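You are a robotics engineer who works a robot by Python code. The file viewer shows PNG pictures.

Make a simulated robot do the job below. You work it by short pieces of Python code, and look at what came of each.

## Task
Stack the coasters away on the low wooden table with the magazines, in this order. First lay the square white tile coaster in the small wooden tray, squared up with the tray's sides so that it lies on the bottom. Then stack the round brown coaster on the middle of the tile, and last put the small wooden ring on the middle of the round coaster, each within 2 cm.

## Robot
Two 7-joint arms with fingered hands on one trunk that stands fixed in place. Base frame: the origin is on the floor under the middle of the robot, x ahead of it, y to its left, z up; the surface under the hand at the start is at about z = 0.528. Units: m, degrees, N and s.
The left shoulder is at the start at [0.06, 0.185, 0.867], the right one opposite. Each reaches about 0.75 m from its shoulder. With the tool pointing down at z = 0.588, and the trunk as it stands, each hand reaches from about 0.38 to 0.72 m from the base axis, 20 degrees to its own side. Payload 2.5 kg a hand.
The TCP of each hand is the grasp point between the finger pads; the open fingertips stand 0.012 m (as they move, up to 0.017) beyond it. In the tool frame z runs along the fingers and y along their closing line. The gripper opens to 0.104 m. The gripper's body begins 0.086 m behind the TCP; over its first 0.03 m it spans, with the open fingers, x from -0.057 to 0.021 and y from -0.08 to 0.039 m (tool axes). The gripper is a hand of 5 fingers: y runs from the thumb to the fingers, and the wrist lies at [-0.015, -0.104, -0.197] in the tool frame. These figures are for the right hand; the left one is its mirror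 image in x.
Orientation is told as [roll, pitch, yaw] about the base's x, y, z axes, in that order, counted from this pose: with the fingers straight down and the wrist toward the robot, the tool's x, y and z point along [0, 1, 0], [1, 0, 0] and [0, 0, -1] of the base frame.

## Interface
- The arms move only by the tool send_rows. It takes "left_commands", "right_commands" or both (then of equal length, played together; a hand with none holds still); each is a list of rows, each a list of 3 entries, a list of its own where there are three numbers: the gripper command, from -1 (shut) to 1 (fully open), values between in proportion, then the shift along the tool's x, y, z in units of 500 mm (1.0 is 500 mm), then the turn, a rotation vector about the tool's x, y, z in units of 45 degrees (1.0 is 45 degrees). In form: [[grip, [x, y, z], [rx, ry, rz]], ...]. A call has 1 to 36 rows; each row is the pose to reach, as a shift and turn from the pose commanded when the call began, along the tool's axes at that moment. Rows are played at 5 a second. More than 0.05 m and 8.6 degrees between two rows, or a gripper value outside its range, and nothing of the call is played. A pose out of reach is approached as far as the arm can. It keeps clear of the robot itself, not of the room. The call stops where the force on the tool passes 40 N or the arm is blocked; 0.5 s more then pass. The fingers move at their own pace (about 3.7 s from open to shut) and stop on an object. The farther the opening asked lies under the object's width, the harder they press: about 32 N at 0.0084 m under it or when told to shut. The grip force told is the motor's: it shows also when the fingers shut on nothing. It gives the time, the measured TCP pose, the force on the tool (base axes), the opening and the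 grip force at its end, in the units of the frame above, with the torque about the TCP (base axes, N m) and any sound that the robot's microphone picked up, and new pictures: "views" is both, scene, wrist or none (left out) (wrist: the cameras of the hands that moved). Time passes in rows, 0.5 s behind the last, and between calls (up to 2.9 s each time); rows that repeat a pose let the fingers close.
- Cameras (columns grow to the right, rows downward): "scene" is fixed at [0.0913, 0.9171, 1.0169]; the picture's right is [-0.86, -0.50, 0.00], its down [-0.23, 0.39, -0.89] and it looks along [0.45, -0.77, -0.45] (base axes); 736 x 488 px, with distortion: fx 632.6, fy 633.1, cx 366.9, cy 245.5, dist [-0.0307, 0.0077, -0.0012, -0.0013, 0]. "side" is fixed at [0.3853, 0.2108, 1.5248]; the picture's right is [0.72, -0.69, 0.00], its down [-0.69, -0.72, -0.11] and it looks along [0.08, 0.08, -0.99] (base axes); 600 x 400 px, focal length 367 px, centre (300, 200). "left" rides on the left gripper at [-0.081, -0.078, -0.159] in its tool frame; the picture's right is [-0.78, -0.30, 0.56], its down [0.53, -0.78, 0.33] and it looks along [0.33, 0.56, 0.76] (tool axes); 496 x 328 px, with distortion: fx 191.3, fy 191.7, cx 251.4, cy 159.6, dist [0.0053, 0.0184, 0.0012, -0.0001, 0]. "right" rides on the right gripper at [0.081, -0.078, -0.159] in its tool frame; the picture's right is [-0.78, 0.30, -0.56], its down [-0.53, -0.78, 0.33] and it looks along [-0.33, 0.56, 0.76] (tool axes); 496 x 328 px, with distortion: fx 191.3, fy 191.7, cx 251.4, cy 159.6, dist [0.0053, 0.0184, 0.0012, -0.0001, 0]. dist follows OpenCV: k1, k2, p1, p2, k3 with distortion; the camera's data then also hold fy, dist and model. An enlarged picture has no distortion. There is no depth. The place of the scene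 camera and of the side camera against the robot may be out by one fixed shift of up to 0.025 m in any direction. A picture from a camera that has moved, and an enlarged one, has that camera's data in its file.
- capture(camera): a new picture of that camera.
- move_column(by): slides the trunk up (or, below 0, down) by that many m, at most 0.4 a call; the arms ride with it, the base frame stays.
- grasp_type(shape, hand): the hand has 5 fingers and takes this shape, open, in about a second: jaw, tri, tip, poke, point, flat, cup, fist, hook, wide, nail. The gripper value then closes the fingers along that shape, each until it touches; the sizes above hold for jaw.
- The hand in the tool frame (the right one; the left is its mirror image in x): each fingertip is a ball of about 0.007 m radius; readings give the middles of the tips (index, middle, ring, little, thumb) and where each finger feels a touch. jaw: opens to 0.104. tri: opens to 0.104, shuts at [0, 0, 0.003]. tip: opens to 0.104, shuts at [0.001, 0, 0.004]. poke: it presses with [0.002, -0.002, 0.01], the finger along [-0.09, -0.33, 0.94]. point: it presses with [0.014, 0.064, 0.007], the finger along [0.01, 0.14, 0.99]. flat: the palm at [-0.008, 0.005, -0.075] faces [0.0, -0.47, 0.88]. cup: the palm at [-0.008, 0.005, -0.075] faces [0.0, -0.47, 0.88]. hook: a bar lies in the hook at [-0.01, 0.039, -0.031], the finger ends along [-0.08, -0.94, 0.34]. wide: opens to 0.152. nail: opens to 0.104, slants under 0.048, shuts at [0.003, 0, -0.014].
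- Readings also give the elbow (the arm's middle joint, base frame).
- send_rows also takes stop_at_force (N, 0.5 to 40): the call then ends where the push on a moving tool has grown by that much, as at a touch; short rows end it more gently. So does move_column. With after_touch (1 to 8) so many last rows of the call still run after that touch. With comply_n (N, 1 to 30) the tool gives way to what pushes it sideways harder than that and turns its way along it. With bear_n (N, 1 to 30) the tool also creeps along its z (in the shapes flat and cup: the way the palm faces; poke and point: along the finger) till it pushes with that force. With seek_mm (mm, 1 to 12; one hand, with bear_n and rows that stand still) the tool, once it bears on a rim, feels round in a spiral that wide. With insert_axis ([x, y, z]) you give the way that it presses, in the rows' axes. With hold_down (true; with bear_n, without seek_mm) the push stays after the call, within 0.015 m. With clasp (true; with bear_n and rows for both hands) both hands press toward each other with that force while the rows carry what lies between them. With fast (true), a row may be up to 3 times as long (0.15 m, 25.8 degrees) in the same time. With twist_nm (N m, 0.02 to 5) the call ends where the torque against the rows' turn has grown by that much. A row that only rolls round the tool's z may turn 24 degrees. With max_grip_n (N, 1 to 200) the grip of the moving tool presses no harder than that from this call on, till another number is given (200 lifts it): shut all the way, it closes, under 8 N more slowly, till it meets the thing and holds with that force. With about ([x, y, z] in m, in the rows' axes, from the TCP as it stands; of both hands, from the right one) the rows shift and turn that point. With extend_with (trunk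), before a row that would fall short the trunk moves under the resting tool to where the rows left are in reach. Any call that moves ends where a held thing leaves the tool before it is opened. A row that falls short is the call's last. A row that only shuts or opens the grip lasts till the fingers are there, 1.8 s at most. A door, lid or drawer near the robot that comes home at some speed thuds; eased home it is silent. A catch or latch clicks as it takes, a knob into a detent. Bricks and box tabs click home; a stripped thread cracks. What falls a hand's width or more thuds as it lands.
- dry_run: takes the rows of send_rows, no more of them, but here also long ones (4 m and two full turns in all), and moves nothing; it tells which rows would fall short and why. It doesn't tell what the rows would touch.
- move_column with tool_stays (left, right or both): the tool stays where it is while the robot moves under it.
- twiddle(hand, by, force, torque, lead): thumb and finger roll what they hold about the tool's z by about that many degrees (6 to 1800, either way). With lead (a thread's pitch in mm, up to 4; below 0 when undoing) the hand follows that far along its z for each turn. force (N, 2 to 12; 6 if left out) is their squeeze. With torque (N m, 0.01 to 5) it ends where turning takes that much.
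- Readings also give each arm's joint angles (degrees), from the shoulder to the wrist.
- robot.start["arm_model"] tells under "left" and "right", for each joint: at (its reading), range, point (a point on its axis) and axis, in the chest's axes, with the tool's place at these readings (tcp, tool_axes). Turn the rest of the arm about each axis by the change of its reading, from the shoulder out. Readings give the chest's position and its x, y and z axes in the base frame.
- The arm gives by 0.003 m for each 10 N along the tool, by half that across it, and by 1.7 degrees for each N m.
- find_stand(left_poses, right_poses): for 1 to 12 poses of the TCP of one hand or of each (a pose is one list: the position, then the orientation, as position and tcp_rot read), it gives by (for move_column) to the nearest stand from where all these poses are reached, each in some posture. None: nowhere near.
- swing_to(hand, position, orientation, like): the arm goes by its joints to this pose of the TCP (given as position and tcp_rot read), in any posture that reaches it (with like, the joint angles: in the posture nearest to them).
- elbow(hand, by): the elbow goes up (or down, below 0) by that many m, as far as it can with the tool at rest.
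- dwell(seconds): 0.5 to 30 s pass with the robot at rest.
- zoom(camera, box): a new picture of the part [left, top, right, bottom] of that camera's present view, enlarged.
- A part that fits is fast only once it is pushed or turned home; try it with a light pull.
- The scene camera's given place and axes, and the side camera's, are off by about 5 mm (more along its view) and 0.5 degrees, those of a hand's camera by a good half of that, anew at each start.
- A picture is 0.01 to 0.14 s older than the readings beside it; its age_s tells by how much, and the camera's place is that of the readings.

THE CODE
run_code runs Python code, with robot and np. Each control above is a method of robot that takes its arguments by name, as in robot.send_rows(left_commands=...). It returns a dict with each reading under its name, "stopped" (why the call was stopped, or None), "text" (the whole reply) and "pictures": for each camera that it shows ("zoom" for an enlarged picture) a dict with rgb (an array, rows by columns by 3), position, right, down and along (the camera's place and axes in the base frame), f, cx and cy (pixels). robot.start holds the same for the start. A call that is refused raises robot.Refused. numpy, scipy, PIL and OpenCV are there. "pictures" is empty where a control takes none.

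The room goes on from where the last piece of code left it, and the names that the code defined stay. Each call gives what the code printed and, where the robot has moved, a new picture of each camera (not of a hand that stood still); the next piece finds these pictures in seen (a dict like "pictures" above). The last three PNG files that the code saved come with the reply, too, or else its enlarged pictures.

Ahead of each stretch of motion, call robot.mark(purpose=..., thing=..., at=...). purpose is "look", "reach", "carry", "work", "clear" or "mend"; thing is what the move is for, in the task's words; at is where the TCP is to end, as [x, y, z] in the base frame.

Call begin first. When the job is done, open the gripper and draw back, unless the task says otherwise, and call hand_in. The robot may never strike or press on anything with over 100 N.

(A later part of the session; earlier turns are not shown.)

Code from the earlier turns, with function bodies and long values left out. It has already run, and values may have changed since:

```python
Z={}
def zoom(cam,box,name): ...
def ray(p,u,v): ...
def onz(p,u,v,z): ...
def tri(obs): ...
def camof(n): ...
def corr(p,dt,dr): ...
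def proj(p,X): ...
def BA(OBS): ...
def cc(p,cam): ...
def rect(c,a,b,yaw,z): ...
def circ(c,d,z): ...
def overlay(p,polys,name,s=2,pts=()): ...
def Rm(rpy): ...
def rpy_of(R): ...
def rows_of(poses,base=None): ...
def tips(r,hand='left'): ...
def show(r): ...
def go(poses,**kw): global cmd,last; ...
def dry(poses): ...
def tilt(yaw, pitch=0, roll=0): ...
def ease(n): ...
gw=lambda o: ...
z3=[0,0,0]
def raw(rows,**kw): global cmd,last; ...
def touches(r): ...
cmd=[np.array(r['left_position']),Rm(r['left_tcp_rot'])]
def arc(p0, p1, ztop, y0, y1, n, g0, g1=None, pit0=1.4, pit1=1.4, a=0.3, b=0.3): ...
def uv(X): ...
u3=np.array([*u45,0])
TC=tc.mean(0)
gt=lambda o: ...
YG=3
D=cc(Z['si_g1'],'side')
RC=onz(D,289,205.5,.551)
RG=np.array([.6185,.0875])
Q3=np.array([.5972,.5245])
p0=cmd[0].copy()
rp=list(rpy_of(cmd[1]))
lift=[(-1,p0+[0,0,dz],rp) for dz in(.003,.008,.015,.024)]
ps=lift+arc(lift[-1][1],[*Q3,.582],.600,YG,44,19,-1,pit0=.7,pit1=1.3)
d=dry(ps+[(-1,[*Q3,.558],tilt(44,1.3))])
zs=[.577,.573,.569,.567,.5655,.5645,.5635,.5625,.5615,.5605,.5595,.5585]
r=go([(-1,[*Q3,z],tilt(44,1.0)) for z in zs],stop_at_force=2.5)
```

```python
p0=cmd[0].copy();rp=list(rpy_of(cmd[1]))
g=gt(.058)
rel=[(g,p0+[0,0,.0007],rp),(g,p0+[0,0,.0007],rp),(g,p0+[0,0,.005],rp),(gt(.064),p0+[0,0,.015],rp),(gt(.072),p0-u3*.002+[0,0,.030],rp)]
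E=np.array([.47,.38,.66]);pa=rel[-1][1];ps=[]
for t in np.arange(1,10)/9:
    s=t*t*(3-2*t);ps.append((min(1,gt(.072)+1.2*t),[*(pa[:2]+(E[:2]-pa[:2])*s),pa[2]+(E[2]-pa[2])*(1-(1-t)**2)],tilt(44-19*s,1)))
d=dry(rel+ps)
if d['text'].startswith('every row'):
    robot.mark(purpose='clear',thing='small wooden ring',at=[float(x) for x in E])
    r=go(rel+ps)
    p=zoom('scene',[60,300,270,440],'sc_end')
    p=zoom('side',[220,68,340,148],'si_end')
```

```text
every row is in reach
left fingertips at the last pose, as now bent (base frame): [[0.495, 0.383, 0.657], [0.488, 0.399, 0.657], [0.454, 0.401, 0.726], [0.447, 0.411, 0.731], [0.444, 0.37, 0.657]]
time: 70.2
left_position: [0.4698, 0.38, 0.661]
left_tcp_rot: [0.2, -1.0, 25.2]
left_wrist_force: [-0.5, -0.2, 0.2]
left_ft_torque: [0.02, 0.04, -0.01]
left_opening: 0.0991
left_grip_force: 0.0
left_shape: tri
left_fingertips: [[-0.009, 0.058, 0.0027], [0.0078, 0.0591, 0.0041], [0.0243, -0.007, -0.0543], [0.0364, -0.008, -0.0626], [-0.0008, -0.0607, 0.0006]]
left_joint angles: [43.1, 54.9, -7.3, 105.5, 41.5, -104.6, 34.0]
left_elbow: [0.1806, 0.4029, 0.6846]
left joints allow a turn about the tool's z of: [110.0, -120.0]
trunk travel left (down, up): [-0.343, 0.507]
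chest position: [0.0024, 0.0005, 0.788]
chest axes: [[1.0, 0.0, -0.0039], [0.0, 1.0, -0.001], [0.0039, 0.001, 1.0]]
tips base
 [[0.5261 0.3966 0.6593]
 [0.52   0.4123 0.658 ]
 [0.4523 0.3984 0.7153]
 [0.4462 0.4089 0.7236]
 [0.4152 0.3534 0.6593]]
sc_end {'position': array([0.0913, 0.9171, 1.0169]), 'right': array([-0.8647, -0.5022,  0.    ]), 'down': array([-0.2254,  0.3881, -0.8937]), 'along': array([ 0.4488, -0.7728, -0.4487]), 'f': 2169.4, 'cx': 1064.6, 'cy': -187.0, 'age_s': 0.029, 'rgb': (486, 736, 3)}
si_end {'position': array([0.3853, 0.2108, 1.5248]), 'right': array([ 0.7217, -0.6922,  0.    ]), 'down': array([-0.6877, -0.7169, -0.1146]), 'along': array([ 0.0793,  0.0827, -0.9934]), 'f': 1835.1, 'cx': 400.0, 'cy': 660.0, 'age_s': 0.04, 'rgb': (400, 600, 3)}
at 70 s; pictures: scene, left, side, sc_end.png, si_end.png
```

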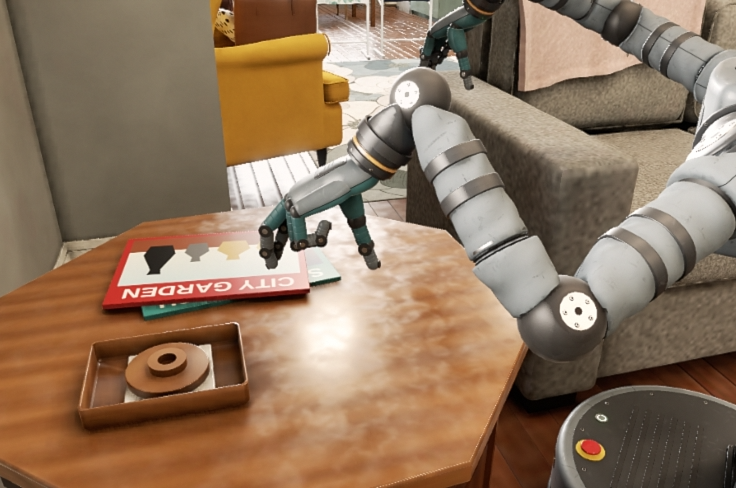

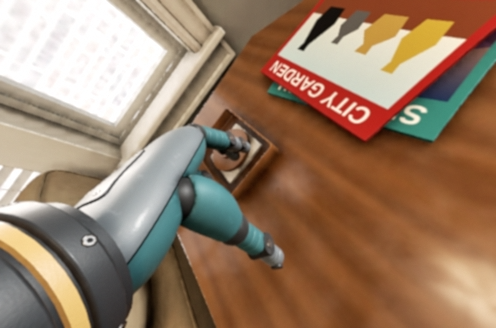

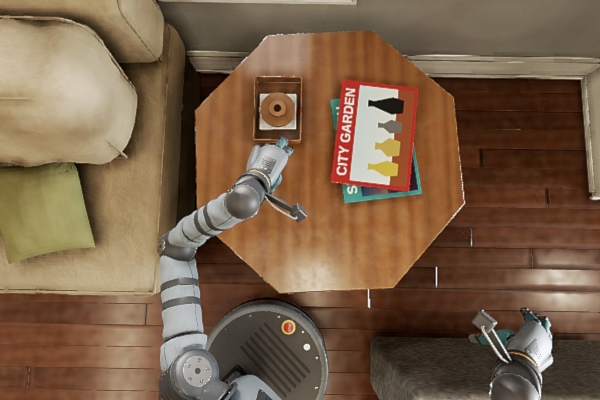

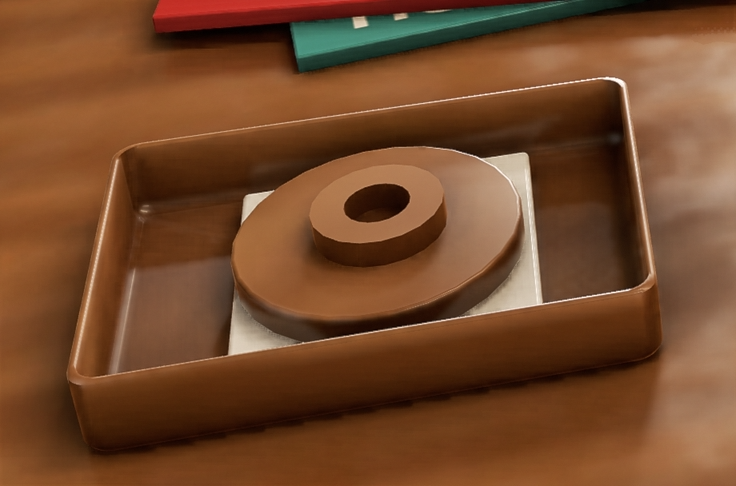

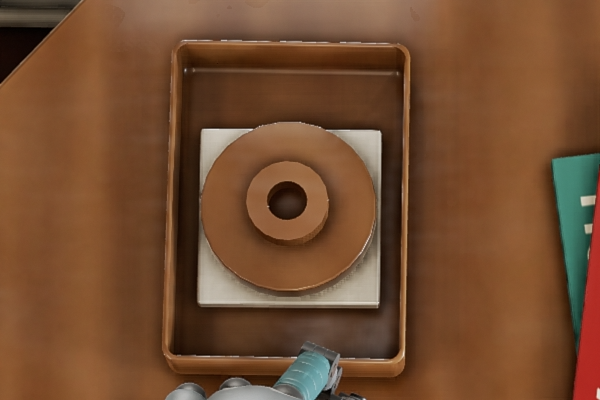

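```python
S=cc(Z['sc_end'],'scene');D=cc(Z['si_end'],'side')
ring=tri([(S,377,202),(D,287.5,200)])[0];rnd=onz(D,288.5,205.5,.551)
a=tri([(S,527,151),(D,380,305)])[0];b=tri([(S,243,194),(D,382,130)])[0]
print('ring',ring,'ring-round',np.linalg.norm((ring-rnd)[:2]),'round-tile',np.linalg.norm((rnd-TC)[:2]))
print('tile corners',a,b,'tile yaw',np.degrees(np.arctan2(*(b-a)[1::-1])),'tray 45.15')
```

```text
ring [0.5969 0.5242 0.5622] ring-round 0.0009548371677666552 round-tile 0.0019545588882943733
tile corners [0.5975 0.4532 0.5392] [0.6675 0.5244 0.5394] tile yaw 45.51722420956735 tray 45.15
at 70 s; pictures: none, as the robot has not moved
```

Request:
hand_in()

```text
Handed in.
```

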